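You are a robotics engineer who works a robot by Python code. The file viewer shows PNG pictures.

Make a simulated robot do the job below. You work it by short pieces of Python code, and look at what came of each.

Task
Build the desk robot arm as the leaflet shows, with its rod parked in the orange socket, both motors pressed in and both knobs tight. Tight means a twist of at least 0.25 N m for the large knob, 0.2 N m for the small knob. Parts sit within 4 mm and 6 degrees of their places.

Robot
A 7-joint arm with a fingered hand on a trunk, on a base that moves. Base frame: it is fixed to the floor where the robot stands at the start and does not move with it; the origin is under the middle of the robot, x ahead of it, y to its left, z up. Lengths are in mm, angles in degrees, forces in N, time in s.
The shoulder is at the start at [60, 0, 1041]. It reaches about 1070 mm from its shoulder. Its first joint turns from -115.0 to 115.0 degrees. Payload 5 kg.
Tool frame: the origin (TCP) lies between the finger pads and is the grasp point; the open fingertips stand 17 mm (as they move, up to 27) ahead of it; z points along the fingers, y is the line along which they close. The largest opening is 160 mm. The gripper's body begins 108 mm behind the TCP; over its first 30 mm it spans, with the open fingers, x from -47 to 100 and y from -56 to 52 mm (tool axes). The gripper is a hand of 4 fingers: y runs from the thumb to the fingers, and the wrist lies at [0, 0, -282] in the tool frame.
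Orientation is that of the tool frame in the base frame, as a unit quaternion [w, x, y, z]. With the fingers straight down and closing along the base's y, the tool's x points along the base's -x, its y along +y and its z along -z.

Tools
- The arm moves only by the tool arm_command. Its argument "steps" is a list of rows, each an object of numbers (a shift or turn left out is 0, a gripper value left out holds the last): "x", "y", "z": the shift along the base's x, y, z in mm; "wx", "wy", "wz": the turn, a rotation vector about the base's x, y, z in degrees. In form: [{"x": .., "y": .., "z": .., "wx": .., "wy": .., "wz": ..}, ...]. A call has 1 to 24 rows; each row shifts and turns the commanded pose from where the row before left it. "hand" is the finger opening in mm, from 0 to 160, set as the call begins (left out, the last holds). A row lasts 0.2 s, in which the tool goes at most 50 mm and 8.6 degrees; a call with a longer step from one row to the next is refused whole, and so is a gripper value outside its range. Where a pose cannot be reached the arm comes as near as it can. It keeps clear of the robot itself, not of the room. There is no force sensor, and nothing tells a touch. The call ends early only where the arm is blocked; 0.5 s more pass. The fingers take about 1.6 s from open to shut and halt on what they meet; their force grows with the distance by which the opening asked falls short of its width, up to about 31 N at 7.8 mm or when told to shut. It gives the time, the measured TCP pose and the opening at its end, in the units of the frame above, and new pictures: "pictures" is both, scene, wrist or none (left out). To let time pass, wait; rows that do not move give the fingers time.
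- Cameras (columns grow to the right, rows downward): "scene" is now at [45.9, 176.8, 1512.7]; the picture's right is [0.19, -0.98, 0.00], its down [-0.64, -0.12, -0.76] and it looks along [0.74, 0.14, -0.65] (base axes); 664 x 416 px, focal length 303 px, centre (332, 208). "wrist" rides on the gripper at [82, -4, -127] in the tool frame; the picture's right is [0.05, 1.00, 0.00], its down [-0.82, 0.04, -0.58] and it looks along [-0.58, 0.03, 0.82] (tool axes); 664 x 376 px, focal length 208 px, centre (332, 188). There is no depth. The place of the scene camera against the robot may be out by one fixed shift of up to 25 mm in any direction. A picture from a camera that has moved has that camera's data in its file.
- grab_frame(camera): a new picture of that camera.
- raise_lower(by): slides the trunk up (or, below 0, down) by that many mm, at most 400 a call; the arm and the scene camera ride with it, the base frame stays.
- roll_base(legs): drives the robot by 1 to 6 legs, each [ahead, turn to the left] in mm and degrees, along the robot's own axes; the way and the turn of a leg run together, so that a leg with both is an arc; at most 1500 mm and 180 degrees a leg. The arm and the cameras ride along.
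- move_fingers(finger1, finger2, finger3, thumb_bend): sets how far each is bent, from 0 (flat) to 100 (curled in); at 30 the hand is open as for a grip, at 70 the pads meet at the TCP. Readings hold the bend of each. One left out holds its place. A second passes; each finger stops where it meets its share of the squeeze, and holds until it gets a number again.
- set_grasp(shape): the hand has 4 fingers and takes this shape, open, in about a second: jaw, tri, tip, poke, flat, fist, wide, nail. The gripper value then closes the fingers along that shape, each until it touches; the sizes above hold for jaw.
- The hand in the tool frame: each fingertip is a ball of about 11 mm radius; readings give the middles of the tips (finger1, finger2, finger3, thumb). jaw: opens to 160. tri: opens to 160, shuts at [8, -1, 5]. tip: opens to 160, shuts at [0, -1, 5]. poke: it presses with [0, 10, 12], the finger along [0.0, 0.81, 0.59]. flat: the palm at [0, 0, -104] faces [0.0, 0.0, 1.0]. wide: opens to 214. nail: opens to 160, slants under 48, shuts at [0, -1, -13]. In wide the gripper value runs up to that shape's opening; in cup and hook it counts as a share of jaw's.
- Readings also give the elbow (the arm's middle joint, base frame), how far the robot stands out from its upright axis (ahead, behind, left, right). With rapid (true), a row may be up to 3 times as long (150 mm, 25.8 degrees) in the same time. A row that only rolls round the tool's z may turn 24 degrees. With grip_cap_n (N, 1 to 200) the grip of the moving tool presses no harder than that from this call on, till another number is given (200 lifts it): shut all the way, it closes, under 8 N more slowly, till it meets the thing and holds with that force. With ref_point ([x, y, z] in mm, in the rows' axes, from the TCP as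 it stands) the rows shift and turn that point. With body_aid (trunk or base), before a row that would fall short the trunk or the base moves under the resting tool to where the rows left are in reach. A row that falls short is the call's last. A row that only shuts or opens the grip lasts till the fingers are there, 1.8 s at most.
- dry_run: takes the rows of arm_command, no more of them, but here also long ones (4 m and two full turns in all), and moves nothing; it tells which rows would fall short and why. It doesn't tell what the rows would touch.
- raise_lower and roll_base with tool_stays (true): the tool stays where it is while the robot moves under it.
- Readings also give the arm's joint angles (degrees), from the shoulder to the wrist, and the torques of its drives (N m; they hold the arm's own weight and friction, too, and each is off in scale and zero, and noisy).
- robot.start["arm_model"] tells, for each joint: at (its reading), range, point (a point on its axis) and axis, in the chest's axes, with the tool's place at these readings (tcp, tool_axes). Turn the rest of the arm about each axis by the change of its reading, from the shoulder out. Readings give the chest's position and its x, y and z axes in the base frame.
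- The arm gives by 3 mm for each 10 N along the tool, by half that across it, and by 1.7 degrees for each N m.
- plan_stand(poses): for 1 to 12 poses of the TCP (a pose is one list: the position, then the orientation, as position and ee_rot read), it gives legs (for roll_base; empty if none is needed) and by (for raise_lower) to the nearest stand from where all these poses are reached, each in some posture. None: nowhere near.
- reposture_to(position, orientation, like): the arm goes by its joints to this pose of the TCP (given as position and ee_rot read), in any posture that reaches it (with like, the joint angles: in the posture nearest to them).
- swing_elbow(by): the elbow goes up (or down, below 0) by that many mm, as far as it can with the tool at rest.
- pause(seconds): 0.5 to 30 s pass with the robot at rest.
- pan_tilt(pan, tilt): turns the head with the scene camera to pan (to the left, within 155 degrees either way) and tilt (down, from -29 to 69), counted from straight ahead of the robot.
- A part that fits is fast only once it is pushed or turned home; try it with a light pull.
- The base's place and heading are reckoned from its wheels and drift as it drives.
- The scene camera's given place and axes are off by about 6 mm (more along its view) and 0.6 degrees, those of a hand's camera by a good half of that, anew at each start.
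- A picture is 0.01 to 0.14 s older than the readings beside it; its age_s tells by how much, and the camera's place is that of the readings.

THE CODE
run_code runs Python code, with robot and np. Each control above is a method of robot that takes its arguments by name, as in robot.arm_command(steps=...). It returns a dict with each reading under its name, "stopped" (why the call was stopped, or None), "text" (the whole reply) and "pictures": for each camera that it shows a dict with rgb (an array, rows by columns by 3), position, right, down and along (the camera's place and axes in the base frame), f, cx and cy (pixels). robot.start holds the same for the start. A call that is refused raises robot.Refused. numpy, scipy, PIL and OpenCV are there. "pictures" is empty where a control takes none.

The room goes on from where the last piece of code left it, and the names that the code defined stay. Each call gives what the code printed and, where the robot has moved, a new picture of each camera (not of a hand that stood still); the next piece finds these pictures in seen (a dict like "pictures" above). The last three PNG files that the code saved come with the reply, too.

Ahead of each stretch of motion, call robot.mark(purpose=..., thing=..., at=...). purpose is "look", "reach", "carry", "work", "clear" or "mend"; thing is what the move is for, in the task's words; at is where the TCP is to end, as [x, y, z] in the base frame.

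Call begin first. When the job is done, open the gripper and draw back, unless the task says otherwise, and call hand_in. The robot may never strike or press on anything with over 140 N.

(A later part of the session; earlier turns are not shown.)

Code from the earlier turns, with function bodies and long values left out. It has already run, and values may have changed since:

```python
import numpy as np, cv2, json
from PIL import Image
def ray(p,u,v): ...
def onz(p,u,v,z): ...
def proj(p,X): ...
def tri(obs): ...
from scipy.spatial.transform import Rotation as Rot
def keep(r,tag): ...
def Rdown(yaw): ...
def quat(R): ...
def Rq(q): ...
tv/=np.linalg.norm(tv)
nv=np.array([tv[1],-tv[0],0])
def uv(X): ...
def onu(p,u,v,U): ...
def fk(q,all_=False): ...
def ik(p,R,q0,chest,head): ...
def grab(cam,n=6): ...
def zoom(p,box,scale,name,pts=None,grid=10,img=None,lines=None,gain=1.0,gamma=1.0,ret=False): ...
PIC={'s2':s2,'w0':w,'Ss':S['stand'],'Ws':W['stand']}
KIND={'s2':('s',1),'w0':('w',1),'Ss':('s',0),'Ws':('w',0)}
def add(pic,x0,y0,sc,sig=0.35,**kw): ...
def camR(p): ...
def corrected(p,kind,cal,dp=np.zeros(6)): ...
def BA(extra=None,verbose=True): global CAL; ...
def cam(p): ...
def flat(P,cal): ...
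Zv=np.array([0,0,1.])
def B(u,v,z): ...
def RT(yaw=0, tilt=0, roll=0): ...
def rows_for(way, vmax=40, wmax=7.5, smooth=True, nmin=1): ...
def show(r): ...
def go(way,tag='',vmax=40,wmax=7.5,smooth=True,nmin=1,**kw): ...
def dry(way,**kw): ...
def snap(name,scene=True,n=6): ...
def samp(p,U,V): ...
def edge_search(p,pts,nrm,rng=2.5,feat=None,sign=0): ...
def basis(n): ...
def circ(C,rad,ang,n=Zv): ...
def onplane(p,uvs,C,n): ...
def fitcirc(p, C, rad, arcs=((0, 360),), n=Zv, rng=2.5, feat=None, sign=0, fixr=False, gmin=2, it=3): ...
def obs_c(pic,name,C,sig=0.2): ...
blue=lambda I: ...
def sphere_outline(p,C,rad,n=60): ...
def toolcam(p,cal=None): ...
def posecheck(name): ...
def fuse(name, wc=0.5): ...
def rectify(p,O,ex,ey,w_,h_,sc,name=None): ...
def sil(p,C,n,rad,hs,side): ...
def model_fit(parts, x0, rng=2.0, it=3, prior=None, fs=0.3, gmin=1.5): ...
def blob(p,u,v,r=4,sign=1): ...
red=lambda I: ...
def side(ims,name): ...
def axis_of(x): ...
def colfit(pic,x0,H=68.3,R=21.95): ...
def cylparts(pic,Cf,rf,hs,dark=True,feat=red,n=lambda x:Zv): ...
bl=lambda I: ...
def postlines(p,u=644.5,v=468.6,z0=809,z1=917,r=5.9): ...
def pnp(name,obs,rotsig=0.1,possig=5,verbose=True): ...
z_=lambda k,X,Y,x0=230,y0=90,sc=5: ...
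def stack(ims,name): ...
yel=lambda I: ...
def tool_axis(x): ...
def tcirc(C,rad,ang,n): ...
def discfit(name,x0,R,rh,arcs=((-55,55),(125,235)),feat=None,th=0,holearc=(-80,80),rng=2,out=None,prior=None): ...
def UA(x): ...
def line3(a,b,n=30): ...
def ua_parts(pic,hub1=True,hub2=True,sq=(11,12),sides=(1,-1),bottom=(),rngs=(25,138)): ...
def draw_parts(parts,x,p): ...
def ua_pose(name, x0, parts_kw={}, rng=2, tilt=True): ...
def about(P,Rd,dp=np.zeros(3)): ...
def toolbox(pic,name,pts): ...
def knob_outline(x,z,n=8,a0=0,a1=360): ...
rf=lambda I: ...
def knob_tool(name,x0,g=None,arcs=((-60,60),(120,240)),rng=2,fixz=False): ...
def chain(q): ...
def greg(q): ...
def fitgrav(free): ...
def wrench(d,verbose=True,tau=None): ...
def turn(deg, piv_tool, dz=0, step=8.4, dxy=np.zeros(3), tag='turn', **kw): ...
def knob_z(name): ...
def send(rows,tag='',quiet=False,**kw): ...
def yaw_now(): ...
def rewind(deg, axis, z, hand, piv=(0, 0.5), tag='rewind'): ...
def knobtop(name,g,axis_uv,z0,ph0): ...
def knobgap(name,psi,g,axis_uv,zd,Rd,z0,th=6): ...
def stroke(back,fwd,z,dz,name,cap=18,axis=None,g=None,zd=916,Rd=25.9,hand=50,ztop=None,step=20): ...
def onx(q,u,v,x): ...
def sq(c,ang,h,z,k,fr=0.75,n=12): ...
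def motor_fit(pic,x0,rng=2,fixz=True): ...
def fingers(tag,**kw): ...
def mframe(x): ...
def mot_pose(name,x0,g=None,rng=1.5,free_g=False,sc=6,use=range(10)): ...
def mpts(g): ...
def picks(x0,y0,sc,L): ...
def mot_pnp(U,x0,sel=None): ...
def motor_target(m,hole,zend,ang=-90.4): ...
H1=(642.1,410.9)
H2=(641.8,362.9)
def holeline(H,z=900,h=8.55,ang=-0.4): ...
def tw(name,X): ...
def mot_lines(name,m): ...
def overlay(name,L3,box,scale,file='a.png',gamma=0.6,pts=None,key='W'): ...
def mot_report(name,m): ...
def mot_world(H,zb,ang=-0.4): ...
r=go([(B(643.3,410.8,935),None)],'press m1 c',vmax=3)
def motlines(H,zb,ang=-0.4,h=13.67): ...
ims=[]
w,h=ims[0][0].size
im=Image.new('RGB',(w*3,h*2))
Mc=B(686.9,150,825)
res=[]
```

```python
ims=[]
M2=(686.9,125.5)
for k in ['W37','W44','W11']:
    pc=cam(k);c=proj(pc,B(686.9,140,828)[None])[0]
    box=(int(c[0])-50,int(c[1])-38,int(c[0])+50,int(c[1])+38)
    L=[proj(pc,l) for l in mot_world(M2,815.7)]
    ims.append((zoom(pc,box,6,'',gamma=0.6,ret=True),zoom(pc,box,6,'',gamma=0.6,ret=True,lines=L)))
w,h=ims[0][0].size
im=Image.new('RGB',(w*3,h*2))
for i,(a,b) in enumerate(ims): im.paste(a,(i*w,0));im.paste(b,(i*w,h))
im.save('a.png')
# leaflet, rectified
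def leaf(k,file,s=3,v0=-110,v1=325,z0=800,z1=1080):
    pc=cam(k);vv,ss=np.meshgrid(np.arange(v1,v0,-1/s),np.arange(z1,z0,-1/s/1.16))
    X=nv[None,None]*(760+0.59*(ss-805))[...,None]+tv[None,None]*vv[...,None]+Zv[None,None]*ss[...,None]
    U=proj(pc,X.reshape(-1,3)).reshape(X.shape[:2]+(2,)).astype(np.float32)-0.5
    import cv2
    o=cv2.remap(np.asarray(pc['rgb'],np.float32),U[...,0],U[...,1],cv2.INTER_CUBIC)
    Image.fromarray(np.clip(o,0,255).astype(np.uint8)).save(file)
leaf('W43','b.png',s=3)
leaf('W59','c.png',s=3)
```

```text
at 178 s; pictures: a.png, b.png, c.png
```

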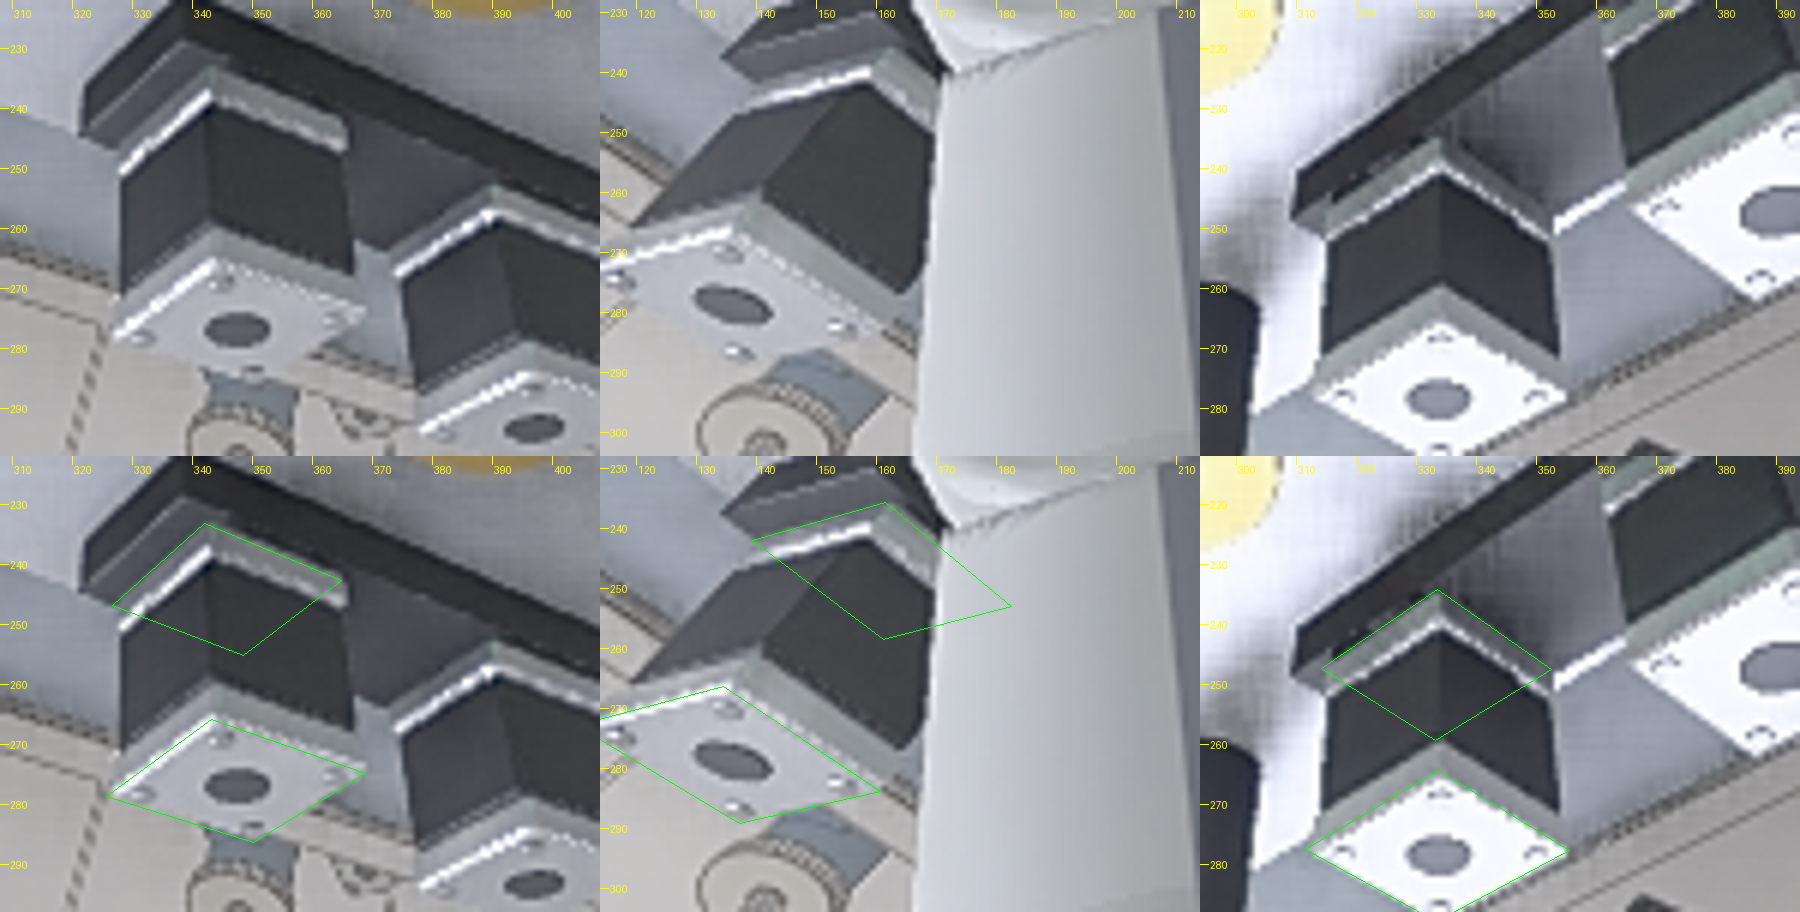

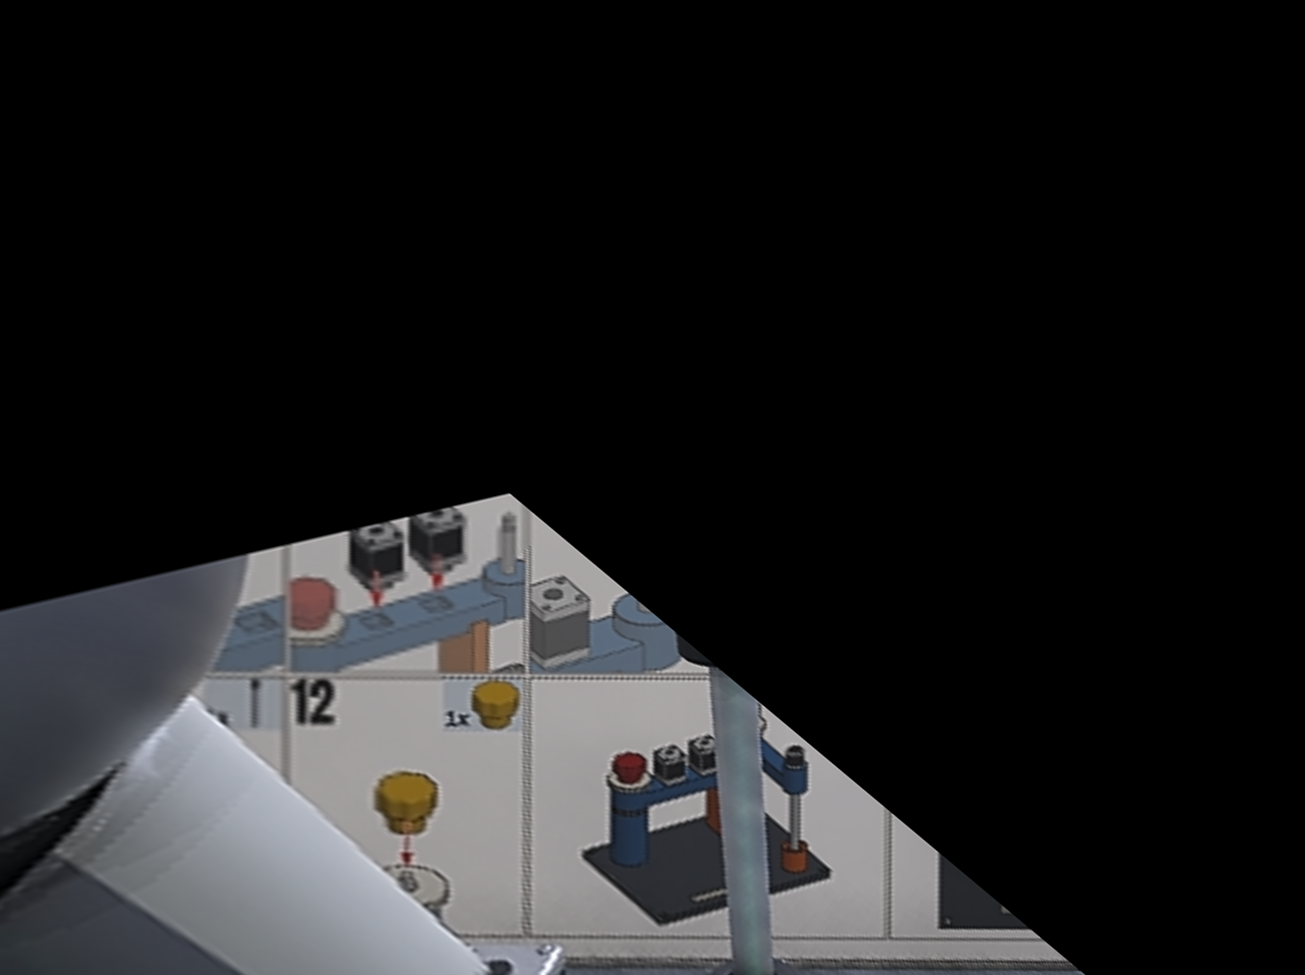

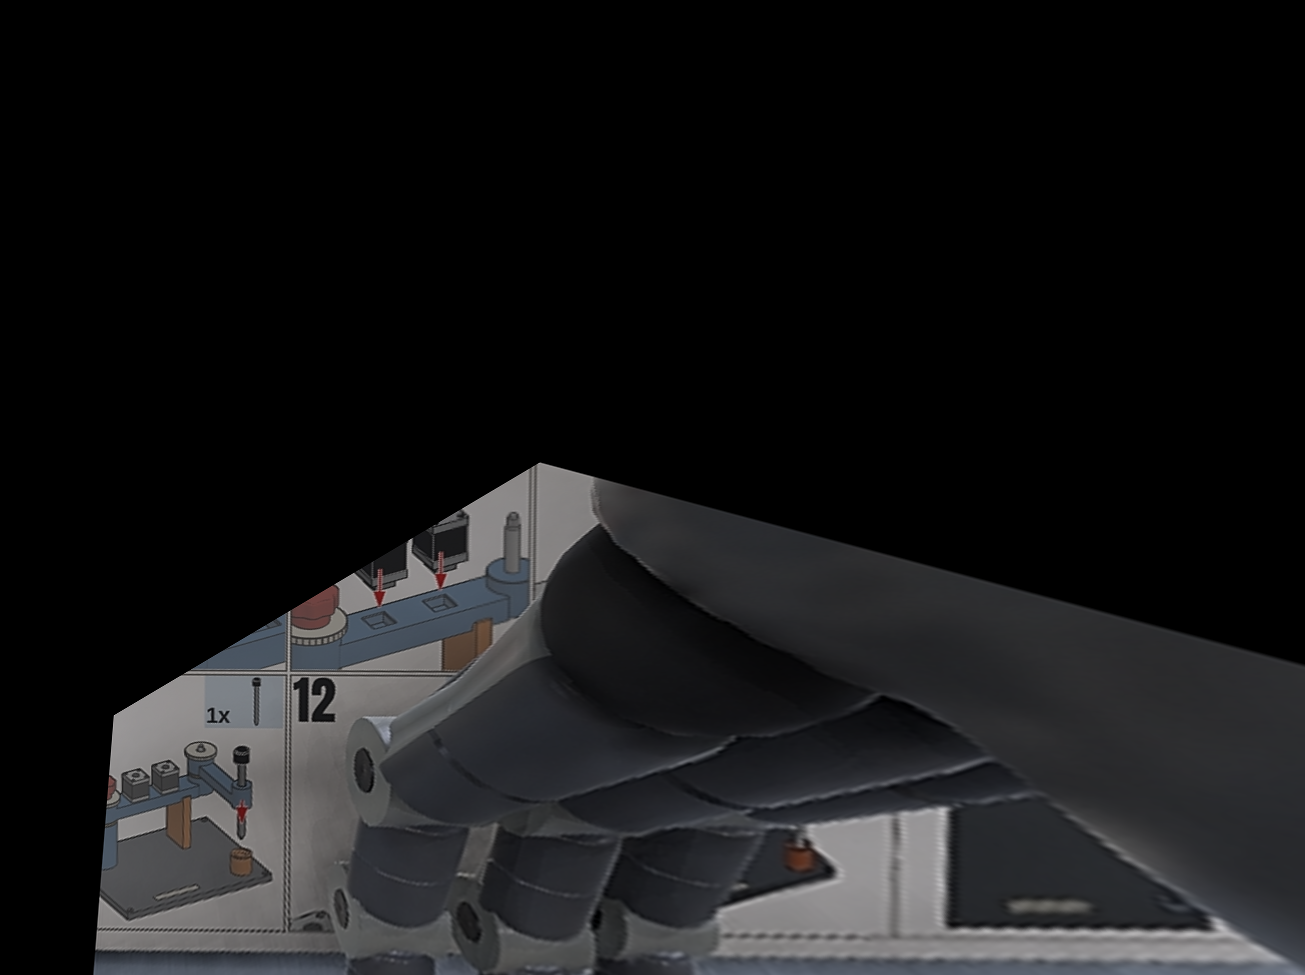

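```python
def leafX(v,z): return B(760+0.59*(z-805),v,z)
def leafim(k,v0,v1,z0,z1,s=6):
    import cv2
    pc=cam(k);vv,ss=np.meshgrid(np.arange(v1,v0,-1/s),np.arange(z1,z0,-1/s/1.16))
    X=nv[None,None]*(760+0.59*(ss-805))[...,None]+tv[None,None]*vv[...,None]+Zv[None,None]*ss[...,None]
    U=proj(pc,X.reshape(-1,3)).reshape(X.shape[:2]+(2,)).astype(np.float32)-0.5
    o=cv2.remap(np.asarray(pc['rgb'],np.float32),U[...,0],U[...,1],cv2.INTER_CUBIC)
    return Image.fromarray((255*(np.clip(o,0,255)/255)**0.7).astype(np.uint8))
X=leafX(138,900);res=[]
for k in PIC:
    if k not in KIND or k[0]!='W': continue
    try: pc=cam(k)
    except Exception: continue
    if (X-np.array(pc['position']))@np.array(pc['along'])<=0: continue
    x=proj(pc,np.array([X,leafX(137,900),leafX(138,900.86)]))
    if 0<x[0,0]<664 and 0<x[0,1]<376:
        res.append((round(float(np.sqrt(abs(np.cross(x[1]-x[0],x[2]-x[0])))),2),k,np.round(x[0])))
res.sort(key=lambda t:-t[0]);print(res[:14])
ims=[leafim(k,70,230,878,945,s=5) for _,k,_ in res[:8]]
w,h=ims[0].size
im=Image.new('RGB',(w*2,h*4))
for i,a in enumerate(ims): im.paste(a,((i%2)*w,(i//2)*h))
im.save('a.png')
# pocket
ims=[]
for nm in ['67','68']:
    pc=cam('W'+nm);c=proj(pc,B(H2[0],H2[1],900)[None])[0];box=(int(c[0])-18,int(c[1])-15,int(c[0])+18,int(c[1])+15)
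    L=[proj(pc,l) for l in holeline(H2)+holeline(H2,z=892)]
    ims.append((zoom(pc,box,18,'',gamma=0.5,ret=True),zoom(pc,box,18,'',gamma=0.5,ret=True,lines=L)))
w,h=ims[0][0].size
im=Image.new('RGB',(w*2,h*2))
for i,(a,b) in enumerate(ims): im.paste(a,(i*w,0));im.paste(b,(i*w,h))
im.save('b.png')
```

```text
[(1.56, 'W60', array([526., 290.])), (1.54, 'W59', array([523., 289.])), (1.54, 'W61', array([523., 289.])), (1.54, 'W62', array([523., 288.])), (1.53, 'W63', array([524., 288.])), (1.37, 'W45', array([ 32., 326.])), (1.31, 'W43', array([ 44., 318.])), (1.19, 'W58', array([485., 240.])), (1.17, 'W64', array([482., 238.])), (1.04, 'W18', array([ 19., 376.])), (1.03, 'W13', array([430., 333.])), (1.01, 'W37', array([288., 375.])), (1.01, 'W38', array([288., 376.])), (0.98, 'W10', array([425., 325.]))]
at 178 s; pictures: a.png, b.png
```

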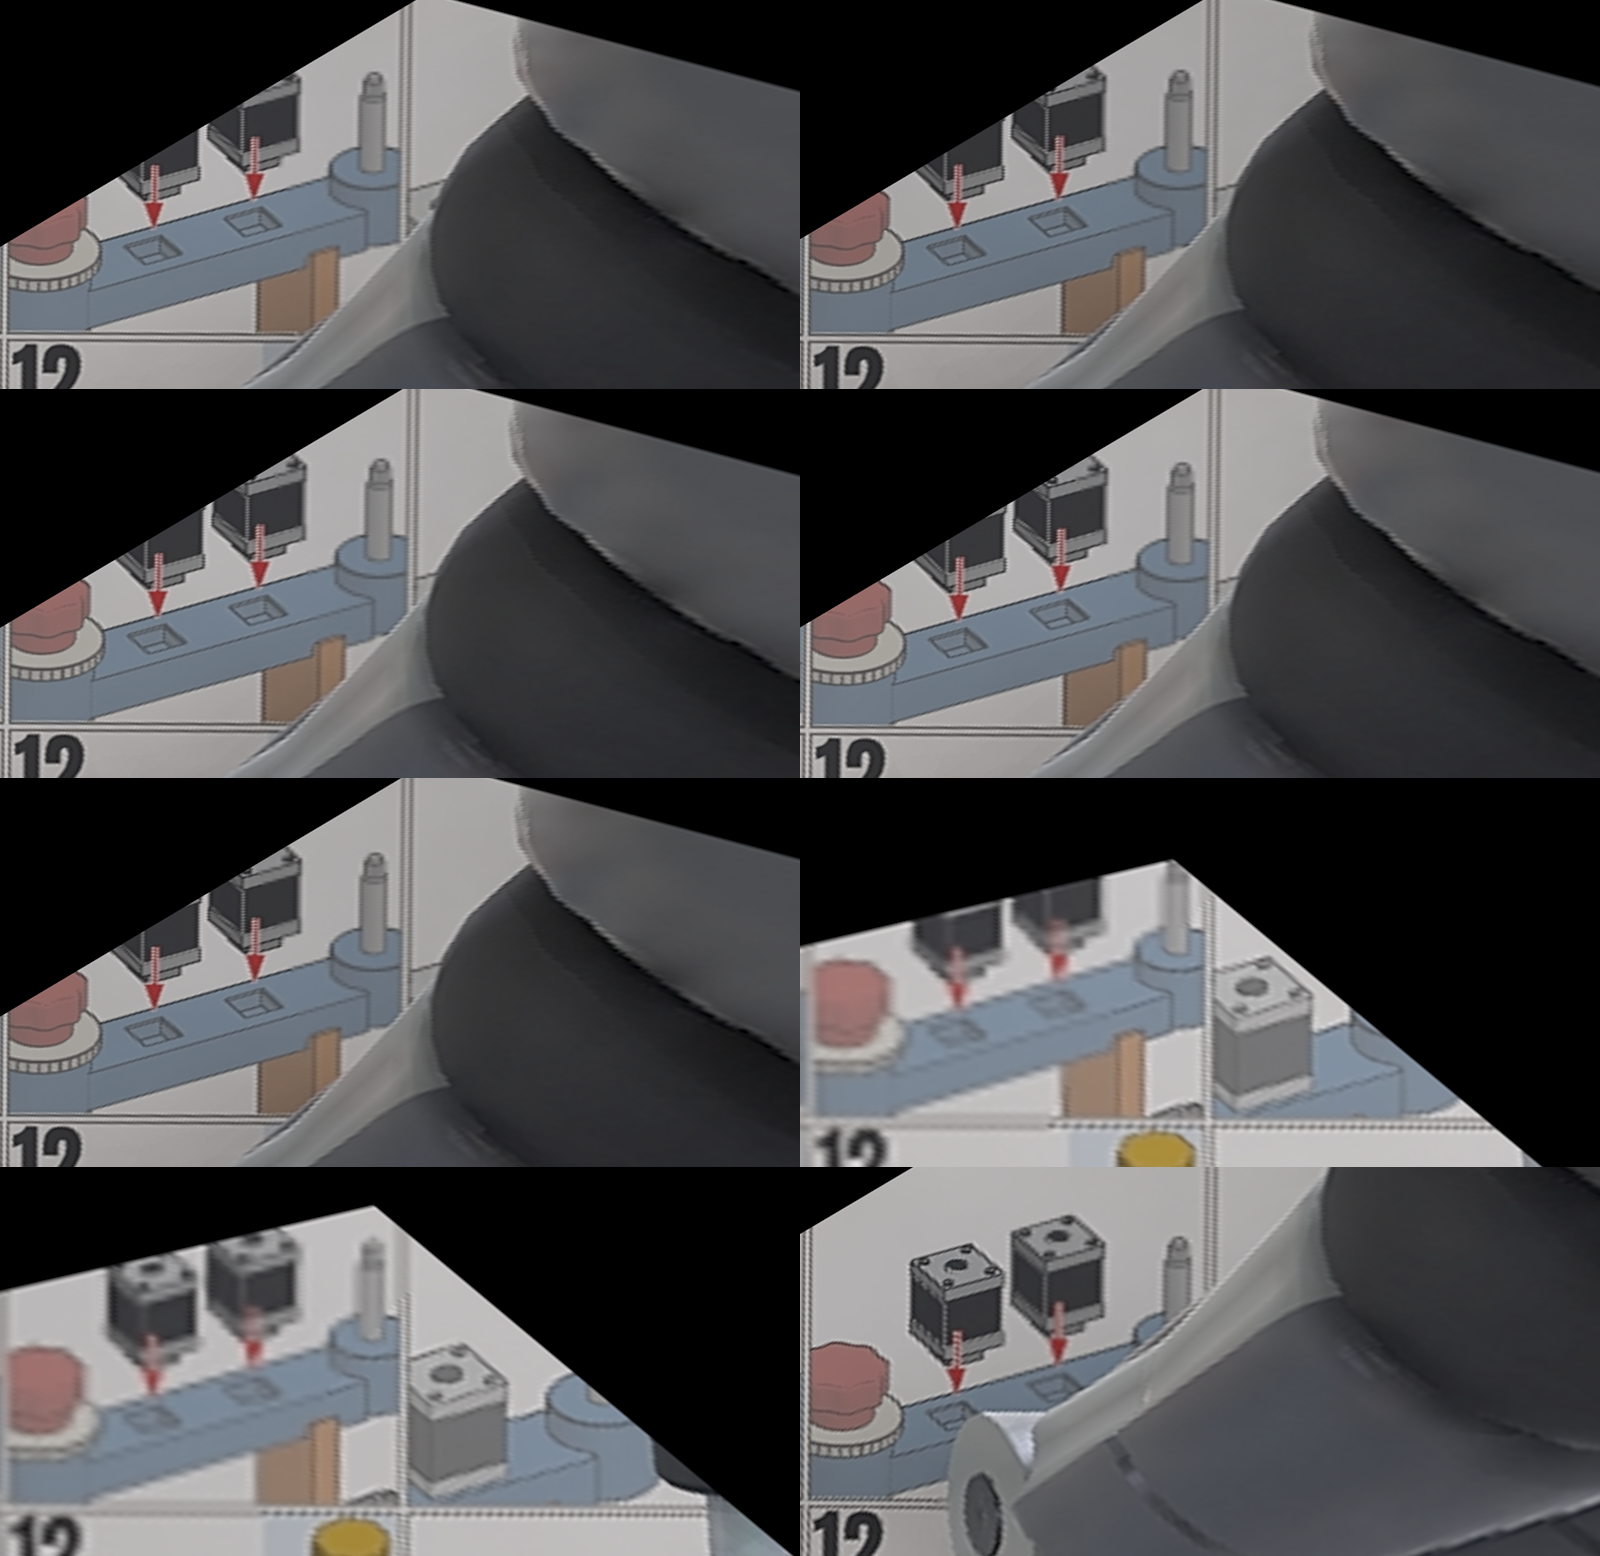

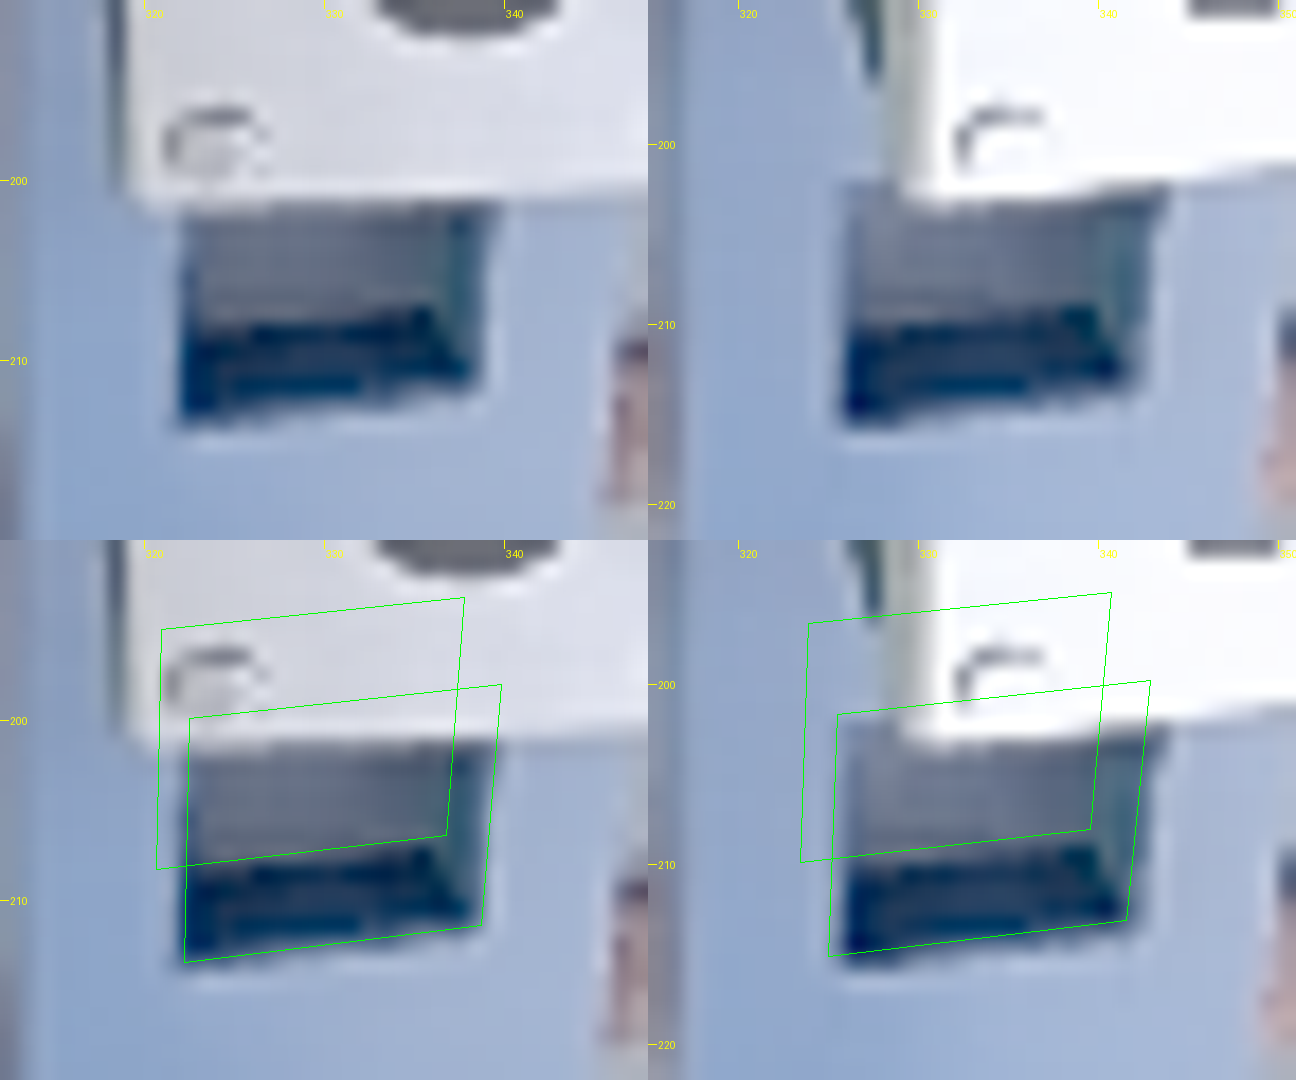

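```python
ims=[leafim(k,95,155,880,920,s=14) for k in ['W45','W43']]
w,h=ims[0].size
im=Image.new('RGB',(w*2,h))
for i,a in enumerate(ims): im.paste(a,(i*w,0))
im.save('a.png')
X=leafX(120,900);res=[]
for k in PIC:
    if k not in KIND or k[0]!='W': continue
    try: pc=cam(k)
    except Exception: continue
    if (X-np.array(pc['position']))@np.array(pc['along'])<=0: continue
    x=proj(pc,np.array([X,leafX(119,900),leafX(120,900.86)]))
    if 0<x[0,0]<664 and 0<x[0,1]<376:
        res.append((round(float(np.sqrt(abs(np.cross(x[1]-x[0],x[2]-x[0])))),2),k,np.round(x[0])))
res.sort(key=lambda t:-t[0]);print(res[:24])
ims=[leafim(k,20,290,805,885,s=5) for k in ['W44','W59','W37']]
w,h=ims[0].size
im=Image.new('RGB',(w,h*3))
for i,a in enumerate(ims): im.paste(a,(0,i*h))
im.save('b.png')
```

```text
[(1.48, 'W45', array([ 10., 318.])), (1.41, 'W43', array([ 23., 310.])), (1.4, 'W60', array([512., 304.])), (1.39, 'W59', array([509., 303.])), (1.39, 'W61', array([509., 302.])), (1.38, 'W62', array([509., 302.])), (1.38, 'W63', array([510., 301.])), (1.09, 'W58', array([476., 253.])), (1.07, 'W64', array([473., 251.])), (1.06, 'W37', array([272., 374.])), (1.06, 'W38', array([272., 374.])), (1.05, 'W18', array([  2., 376.])), (0.99, 'W21', array([ 18., 361.])), (0.98, 'W13', array([415., 338.])), (0.98, 'W39', array([275., 353.])), (0.94, 'W9', array([ 26., 300.])), (0.94, 'W10', array([411., 330.])), (0.9, 'W24', array([ 35., 293.])), (0.88, 'W36', array([279., 329.])), (0.82, 'W23', array([ 58., 270.])), (0.8, 'W16', array([ 70., 310.])), (0.8, 'W17', array([ 70., 311.])), (0.76, 'W22', array([ 75., 253.])), (0.72, 'W25', array([ 99., 241.]))]
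at 178 s; pictures: a.png, b.png
```

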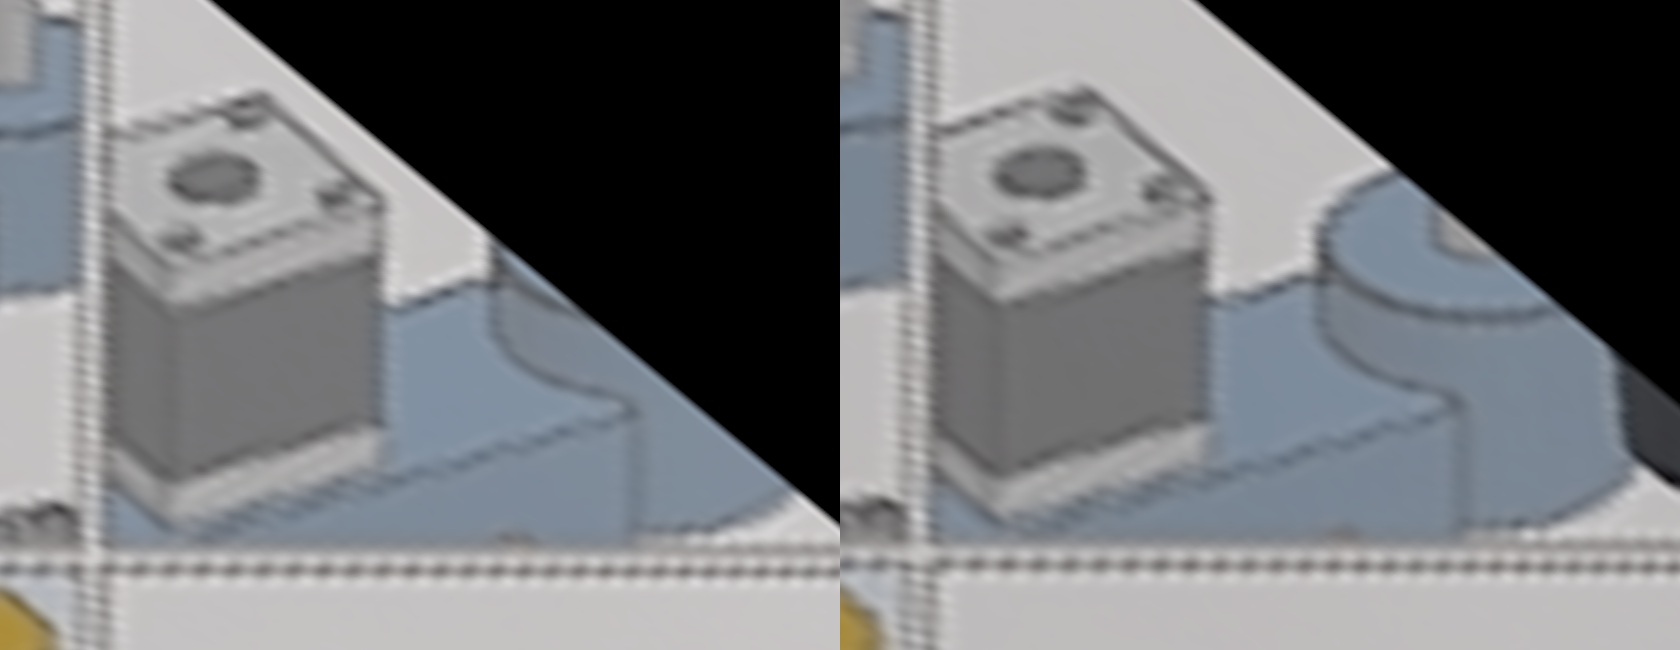

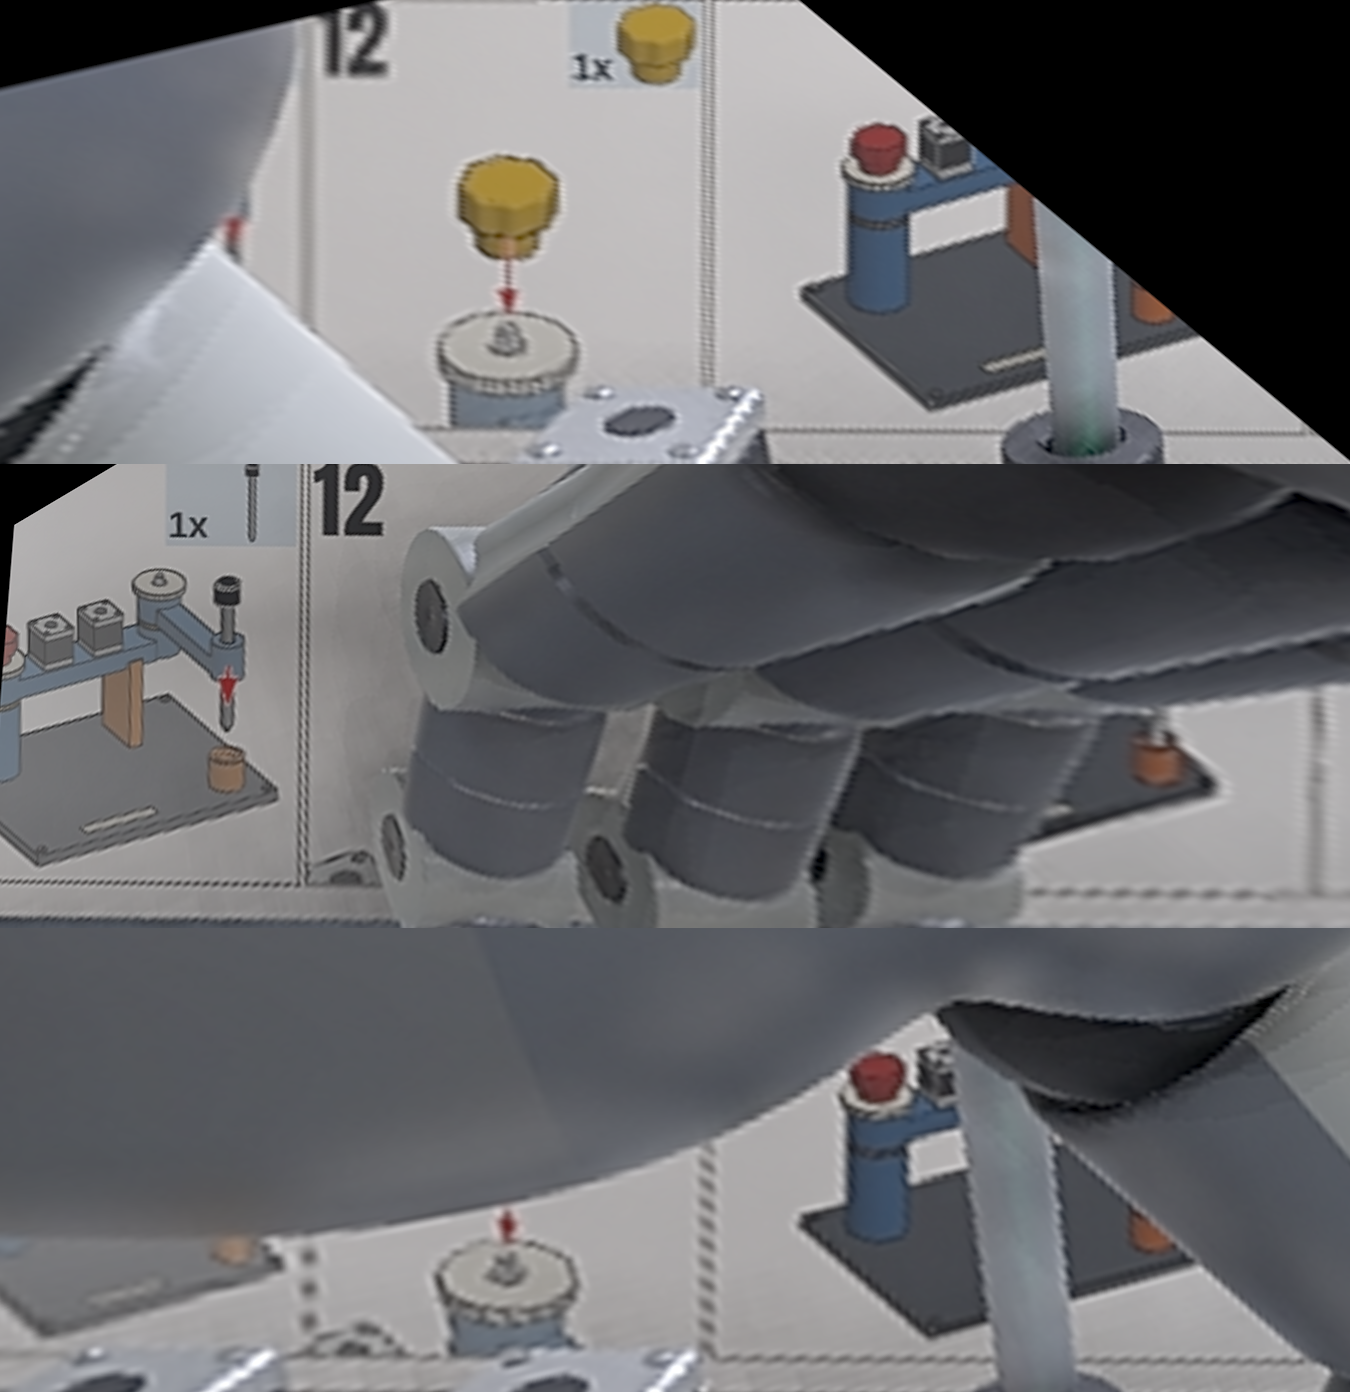

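```python
r=go([(B(643.3,410.8,927.5),None)],'press m1 d',vmax=2.5)
wrench(r);snap('73',scene=False);fuse('73',0.0)
def cmp_m(names,H=H1):
    ims=[]
    for nm in names:
        pc=cam('W'+nm)
        L=[proj(pc,l) for l in motlines(H,900)+holeline(H2)]
        c=proj(pc,B(642.1,424,916)[None])[0]
        box=(int(c[0])-25,int(c[1])-30,int(c[0])+25,int(c[1])+62)
        ims.append(zoom(pc,box,10,'',gamma=0.6,ret=True,lines=L,grid=5))
    w,h=ims[0].size
    im=Image.new('RGB',(w*len(ims),h))
    for i,a in enumerate(ims): im.paste(a,(i*w,0))
    im.save('a.png')
cmp_m(['70','72','73'])
```

```text
t 178.9 uvz [641.5 410.9 952. ] err [-1.8  0.1 24.5] rot err [ 0.61 -0.12  0.03] open 0.2 stopped None
  q [-17.1, 47.8, 53.1, 71.6, -65.0, 92.5, 40.7] tau [-1.39, 0.71, -4.35, 7.15, 0.3, -0.62, 0.13] chest z 1041.0
  tips [[30.1, 94.6, 3.4], [0.2, 8.3, 5.3], [-29.4, 94.4, 3.6], [0.1, -7.6, 2.3]] [27.0, 71.0, 27.0, 72.0]
press m1 d F(u,v,z) [-0.1 -2.6 51.5] M [-0.15  0.01  0.05] dtau [ -1.34  28.35 -11.87  16.08   0.4   -0.44   0.05]
at 179 s; pictures: scene, wrist, a.png
```

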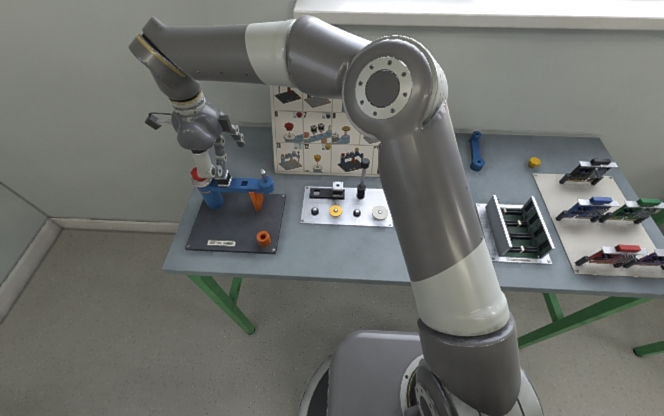

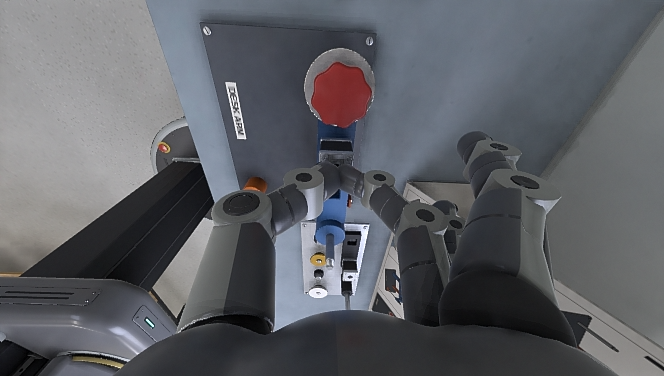

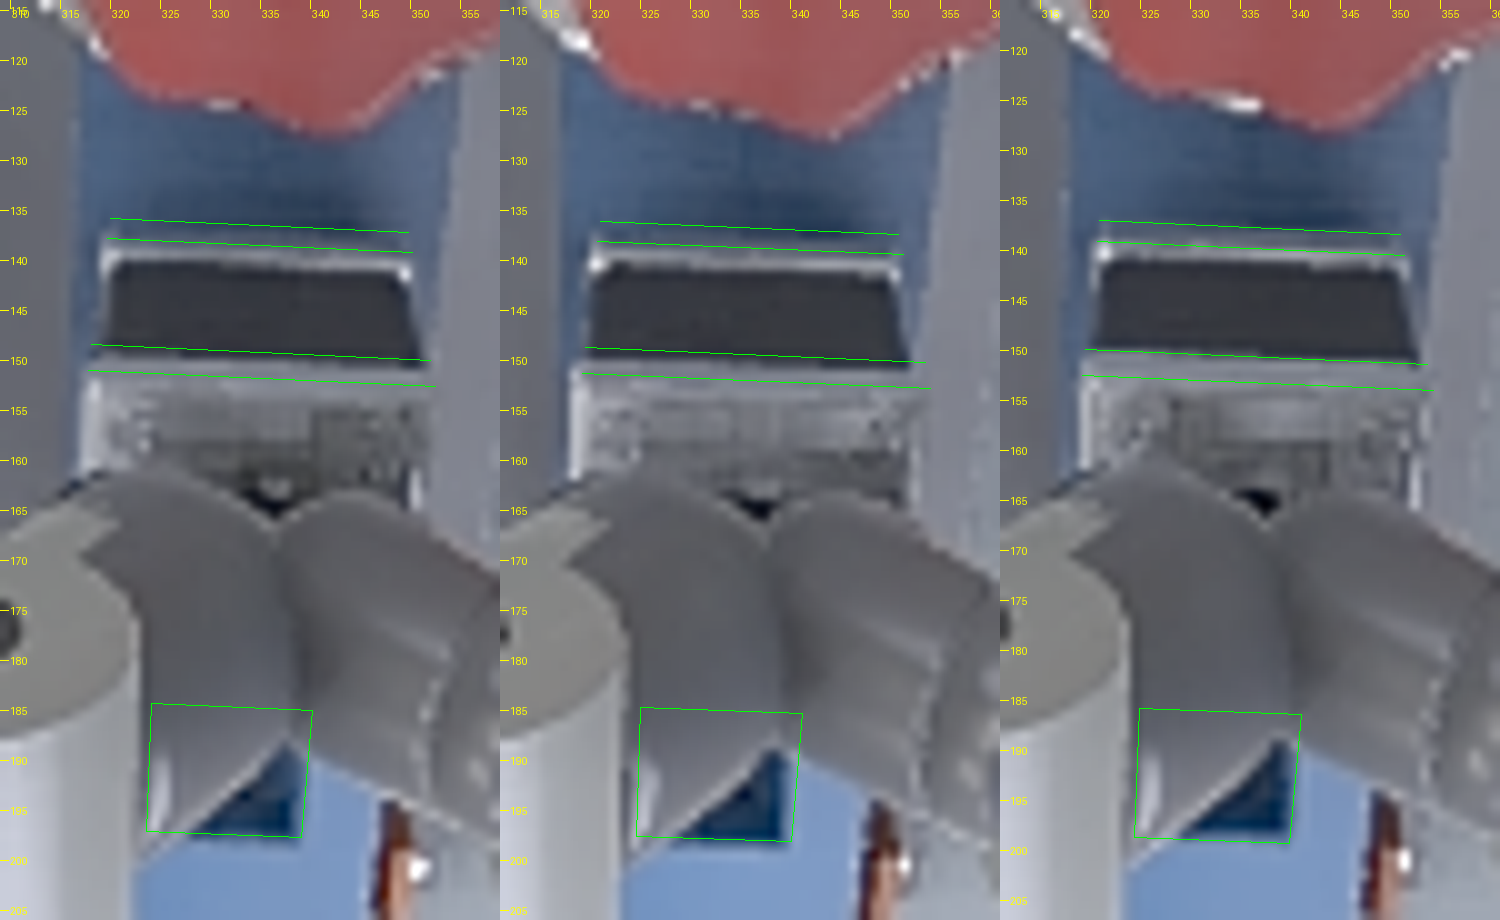

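```python
import cv2
from scipy.optimize import least_squares
from scipy.ndimage import map_coordinates, gaussian_filter
def gray(k,s=0.7):
    a=np.asarray(PIC[k]['rgb'],float);return [gaussian_filter(a[...,c],s) for c in range(3)]
def patch(u0,u1,v0,v1,z,st=0.7):
    uu,vv=np.meshgrid(np.arange(u0,u1,st),np.arange(v0,v1,st));return uu.reshape(-1,1)*nv+vv.reshape(-1,1)*tv+z*Zv
def ring(c,r0,r1,z,a0=0,a1=360,st=0.7):
    P=patch(c[0]-r1,c[0]+r1,c[1]-r1,c[1]+r1,z,st);d=np.c_[P@nv-c[0],P@tv-c[1]];r=np.hypot(*d.T);a=(np.degrees(np.arctan2(d[:,1],d[:,0]))-a0)%360
    return P[(r>r0)&(r<r1)&(a<a1-a0)]
def moved(pc,x):
    q=dict(pc);R=Rot.from_rotvec(np.radians(x[3:6]));c=B(642,411,920)
    q['position']=c+R.apply(np.array(pc['position'])-c)+x[:3]
    for k in ('right','down','along'): q[k]=R.apply(pc[k])
    return q
def samp(G,pc,P):
    U=proj(pc,P)-0.5;return np.stack([map_coordinates(g,[U[:,1],U[:,0]],order=3,prefilter=False) for g in G],1)
def nz(a): a=a-a.mean(0);return a/np.sqrt((a**2).mean()+4)
STAT=[ring((642.75,466.05),14,24,937),ring((642.75,466.05),21,30,916,-40,220),patch(495,520,485,512,810,1.2),patch(665,690,485,512,810,1.2),patch(535,570,350,440,810,1.2),
      ring((641.4,306.1),12,22,910,0,180),patch(612,638,115,143,816,1.5),patch(605,642,-10,30,818,1.5),patch(672,700,112,140,848,1.5)]
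def reg(k0,k1,parts=STAT):
    G0,G1=gray(k0),gray(k1);p0,p1=cam(k0),cam(k1);A=[nz(samp(G0,p0,P)) for P in parts]
    f=lambda x:np.concatenate([((nz(samp(G1,moved(p1,x),P))-a)/np.sqrt(len(P))).ravel() for P,a in zip(parts,A)])
    rr=least_squares(f,np.zeros(6),diff_step=None,x_scale=[1,1,1,.2,.2,.2],loss='soft_l1',f_scale=0.01,jac='3-point')
    return rr.x,G0,G1,p0,moved(p1,rr.x)
# motor's +v face, from z0 to z1
def face(zb,dv=0):
    uu,zz=np.meshgrid(np.arange(631,653.5,0.7),np.arange(1,32,0.7));return uu.reshape(-1,1)*nv+(424.6+dv)*tv+(zb+zz.reshape(-1,1))*Zv
for k1 in ['W70','W71','W72','W73']:
    x,G0,G1,p0,p1=reg('W69',k1);P=face(902.5)
    a=nz(samp(G0,p0,P));rr=least_squares(lambda d:(nz(samp(G1,p1,P+d[0]*Zv+d[1]*nv))-a).ravel(),[0,0],jac='3-point')
    print(k1,'pose corr',np.round(uv(x[:3]),2),np.round(x[3:],2),'cam',np.round(uv(p1['position'])-uv(p0['position']),2),'motor dz,du',np.round(rr.x,2))
```

```text
W70 pose corr [ 0.2  0.2 -0.8] [ 0.07  0.   -0.07] cam [ -0.2  -0.6 -10.8] motor dz,du [-0.02 -0.35]
W71 pose corr [ 0.2  0.3 -0.6] [ 0.05  0.13 -0.1 ] cam [ -0.7  -0.9 -10.8] motor dz,du [ 0.18 -0.49]
W72 pose corr [ 0.7  0.2 -0.8] [ 0.04  0.06 -0.02] cam [ -1.7  -1.2 -11. ] motor dz,du [ 0.49 -0.3 ]
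W73 pose corr [ 0.2 -0.   0.2] [ 0.02  0.06 -0.15] cam [ -2.5  -1.1 -11.6] motor dz,du [ 0.   -0.23]
at 179 s; pictures: none, as the robot has not moved
```

```python
def sweep(G0,p0,G1,p1,P,name,rng=np.arange(-7,7.1,0.25)):
    c0=np.array(p0['position']);a=nz(samp(G0,p0,P));z=P[0,2];e=[]
    for d in rng:
        Q=c0+(P-c0)*((z+d-c0[2])/(z-c0[2]));e.append(((nz(samp(G1,p1,Q))-a)**2).mean())
    i=int(np.argmin(e));print('   ',name,'z',z+rng[i],'err',round(e[i],3),'at +-2',np.round([e[max(i-8,0)],e[min(i+8,len(e)-1)]],3))
ST2=[STAT[i] for i in (0,1,2,3,4,5,6,7,8)]
for k0,k1 in [('W69','W68'),('W69','W67')]:
    x,G0,G1,p0,p1=reg(k0,k1,ST2)
    print(k0,k1,'pose corr',np.round(uv(x[:3]),2),np.round(x[3:],2),'cam',np.round(uv(p1['position'])-uv(p0['position']),2))
    sweep(G0,p0,G1,p1,patch(631,654,411,423,935,0.5),'motor top')
    sweep(G0,p0,G1,p1,patch(631,658,411,423,935,0.5),'motor top + right edge')
    sweep(G0,p0,G1,p1,patch(654,662,428,434,900,0.4),'beam right edge')
    sweep(G0,p0,G1,p1,patch(623,629,428,434,900,0.4),'beam left edge')
    sweep(G0,p0,G1,p1,patch(653,662,330,345,900,0.4),'beam right edge far')
    sweep(G0,p0,G1,p1,ring((641.4,306.1),14,21,910,30,150),'hub')
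    sweep(G0,p0,G1,p1,ring((642.75,466.05),21,30,916,60,200),'disc')
    sweep(G0,p0,G1,p1,ring((642.75,466.05),14,24,937),'knob')
    sweep(G0,p0,G1,p1,patch(665,690,485,512,810,1.2),'plate corner')
a=zoom(cam('W68'),(290,100,400,270),6,'',gamma=0.6,ret=True);b=zoom(cam('W69'),(280,80,390,250),6,'',gamma=0.6,ret=True)
im=Image.new('RGB',(a.width*2,a.height));im.paste(a,(0,0));im.paste(b,(a.width,0));im.save('a.png')
```

```text
W69 W68 pose corr [ 0.9 -0.4 -1.3] [-0.03  0.34 -0.11] cam [-36.6  -0.6 -43.5]
    motor top z 937.25 err 0.445 at +-2 [0.518 0.517]
    motor top + right edge z 935.5 err 0.619 at +-2 [0.707 0.692]
    beam right edge z 904.75 err 0.772 at +-2 [0.791 0.784]
    beam left edge z 893.0 err 0.648 at +-2 [0.648 0.816]
    beam right edge far z 893.0 err 1.384 at +-2 [1.384 1.524]
    hub z 907.5 err 0.224 at +-2 [0.234 0.234]
    disc z 916.5 err 0.382 at +-2 [0.419 0.433]
    knob z 937.75 err 0.466 at +-2 [0.486 0.491]
    plate corner z 812.0 err 0.675 at +-2 [0.689 0.693]
W69 W67 pose corr [ 1.1  0.  -0.2] [-0.02  0.2  -0.04] cam [-35.   -1.4 -40.5]
    motor top z 929.0 err 0.813 at +-2 [0.824 0.863]
    motor top + right edge z 928.0 err 1.135 at +-2 [1.135 1.325]
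    beam right edge z 906.5 err 0.668 at +-2 [0.682 0.669]
    beam left edge z 893.0 err 0.686 at +-2 [0.686 0.765]
    beam right edge far z 893.0 err 0.997 at +-2 [0.997 1.045]
    hub z 908.25 err 0.198 at +-2 [0.206 0.208]
    disc z 916.0 err 0.391 at +-2 [0.42  0.433]
    knob z 937.0 err 0.425 at +-2 [0.438 0.445]
    plate corner z 812.0 err 0.711 at +-2 [0.727 0.725]
at 179 s; pictures: a.png
```

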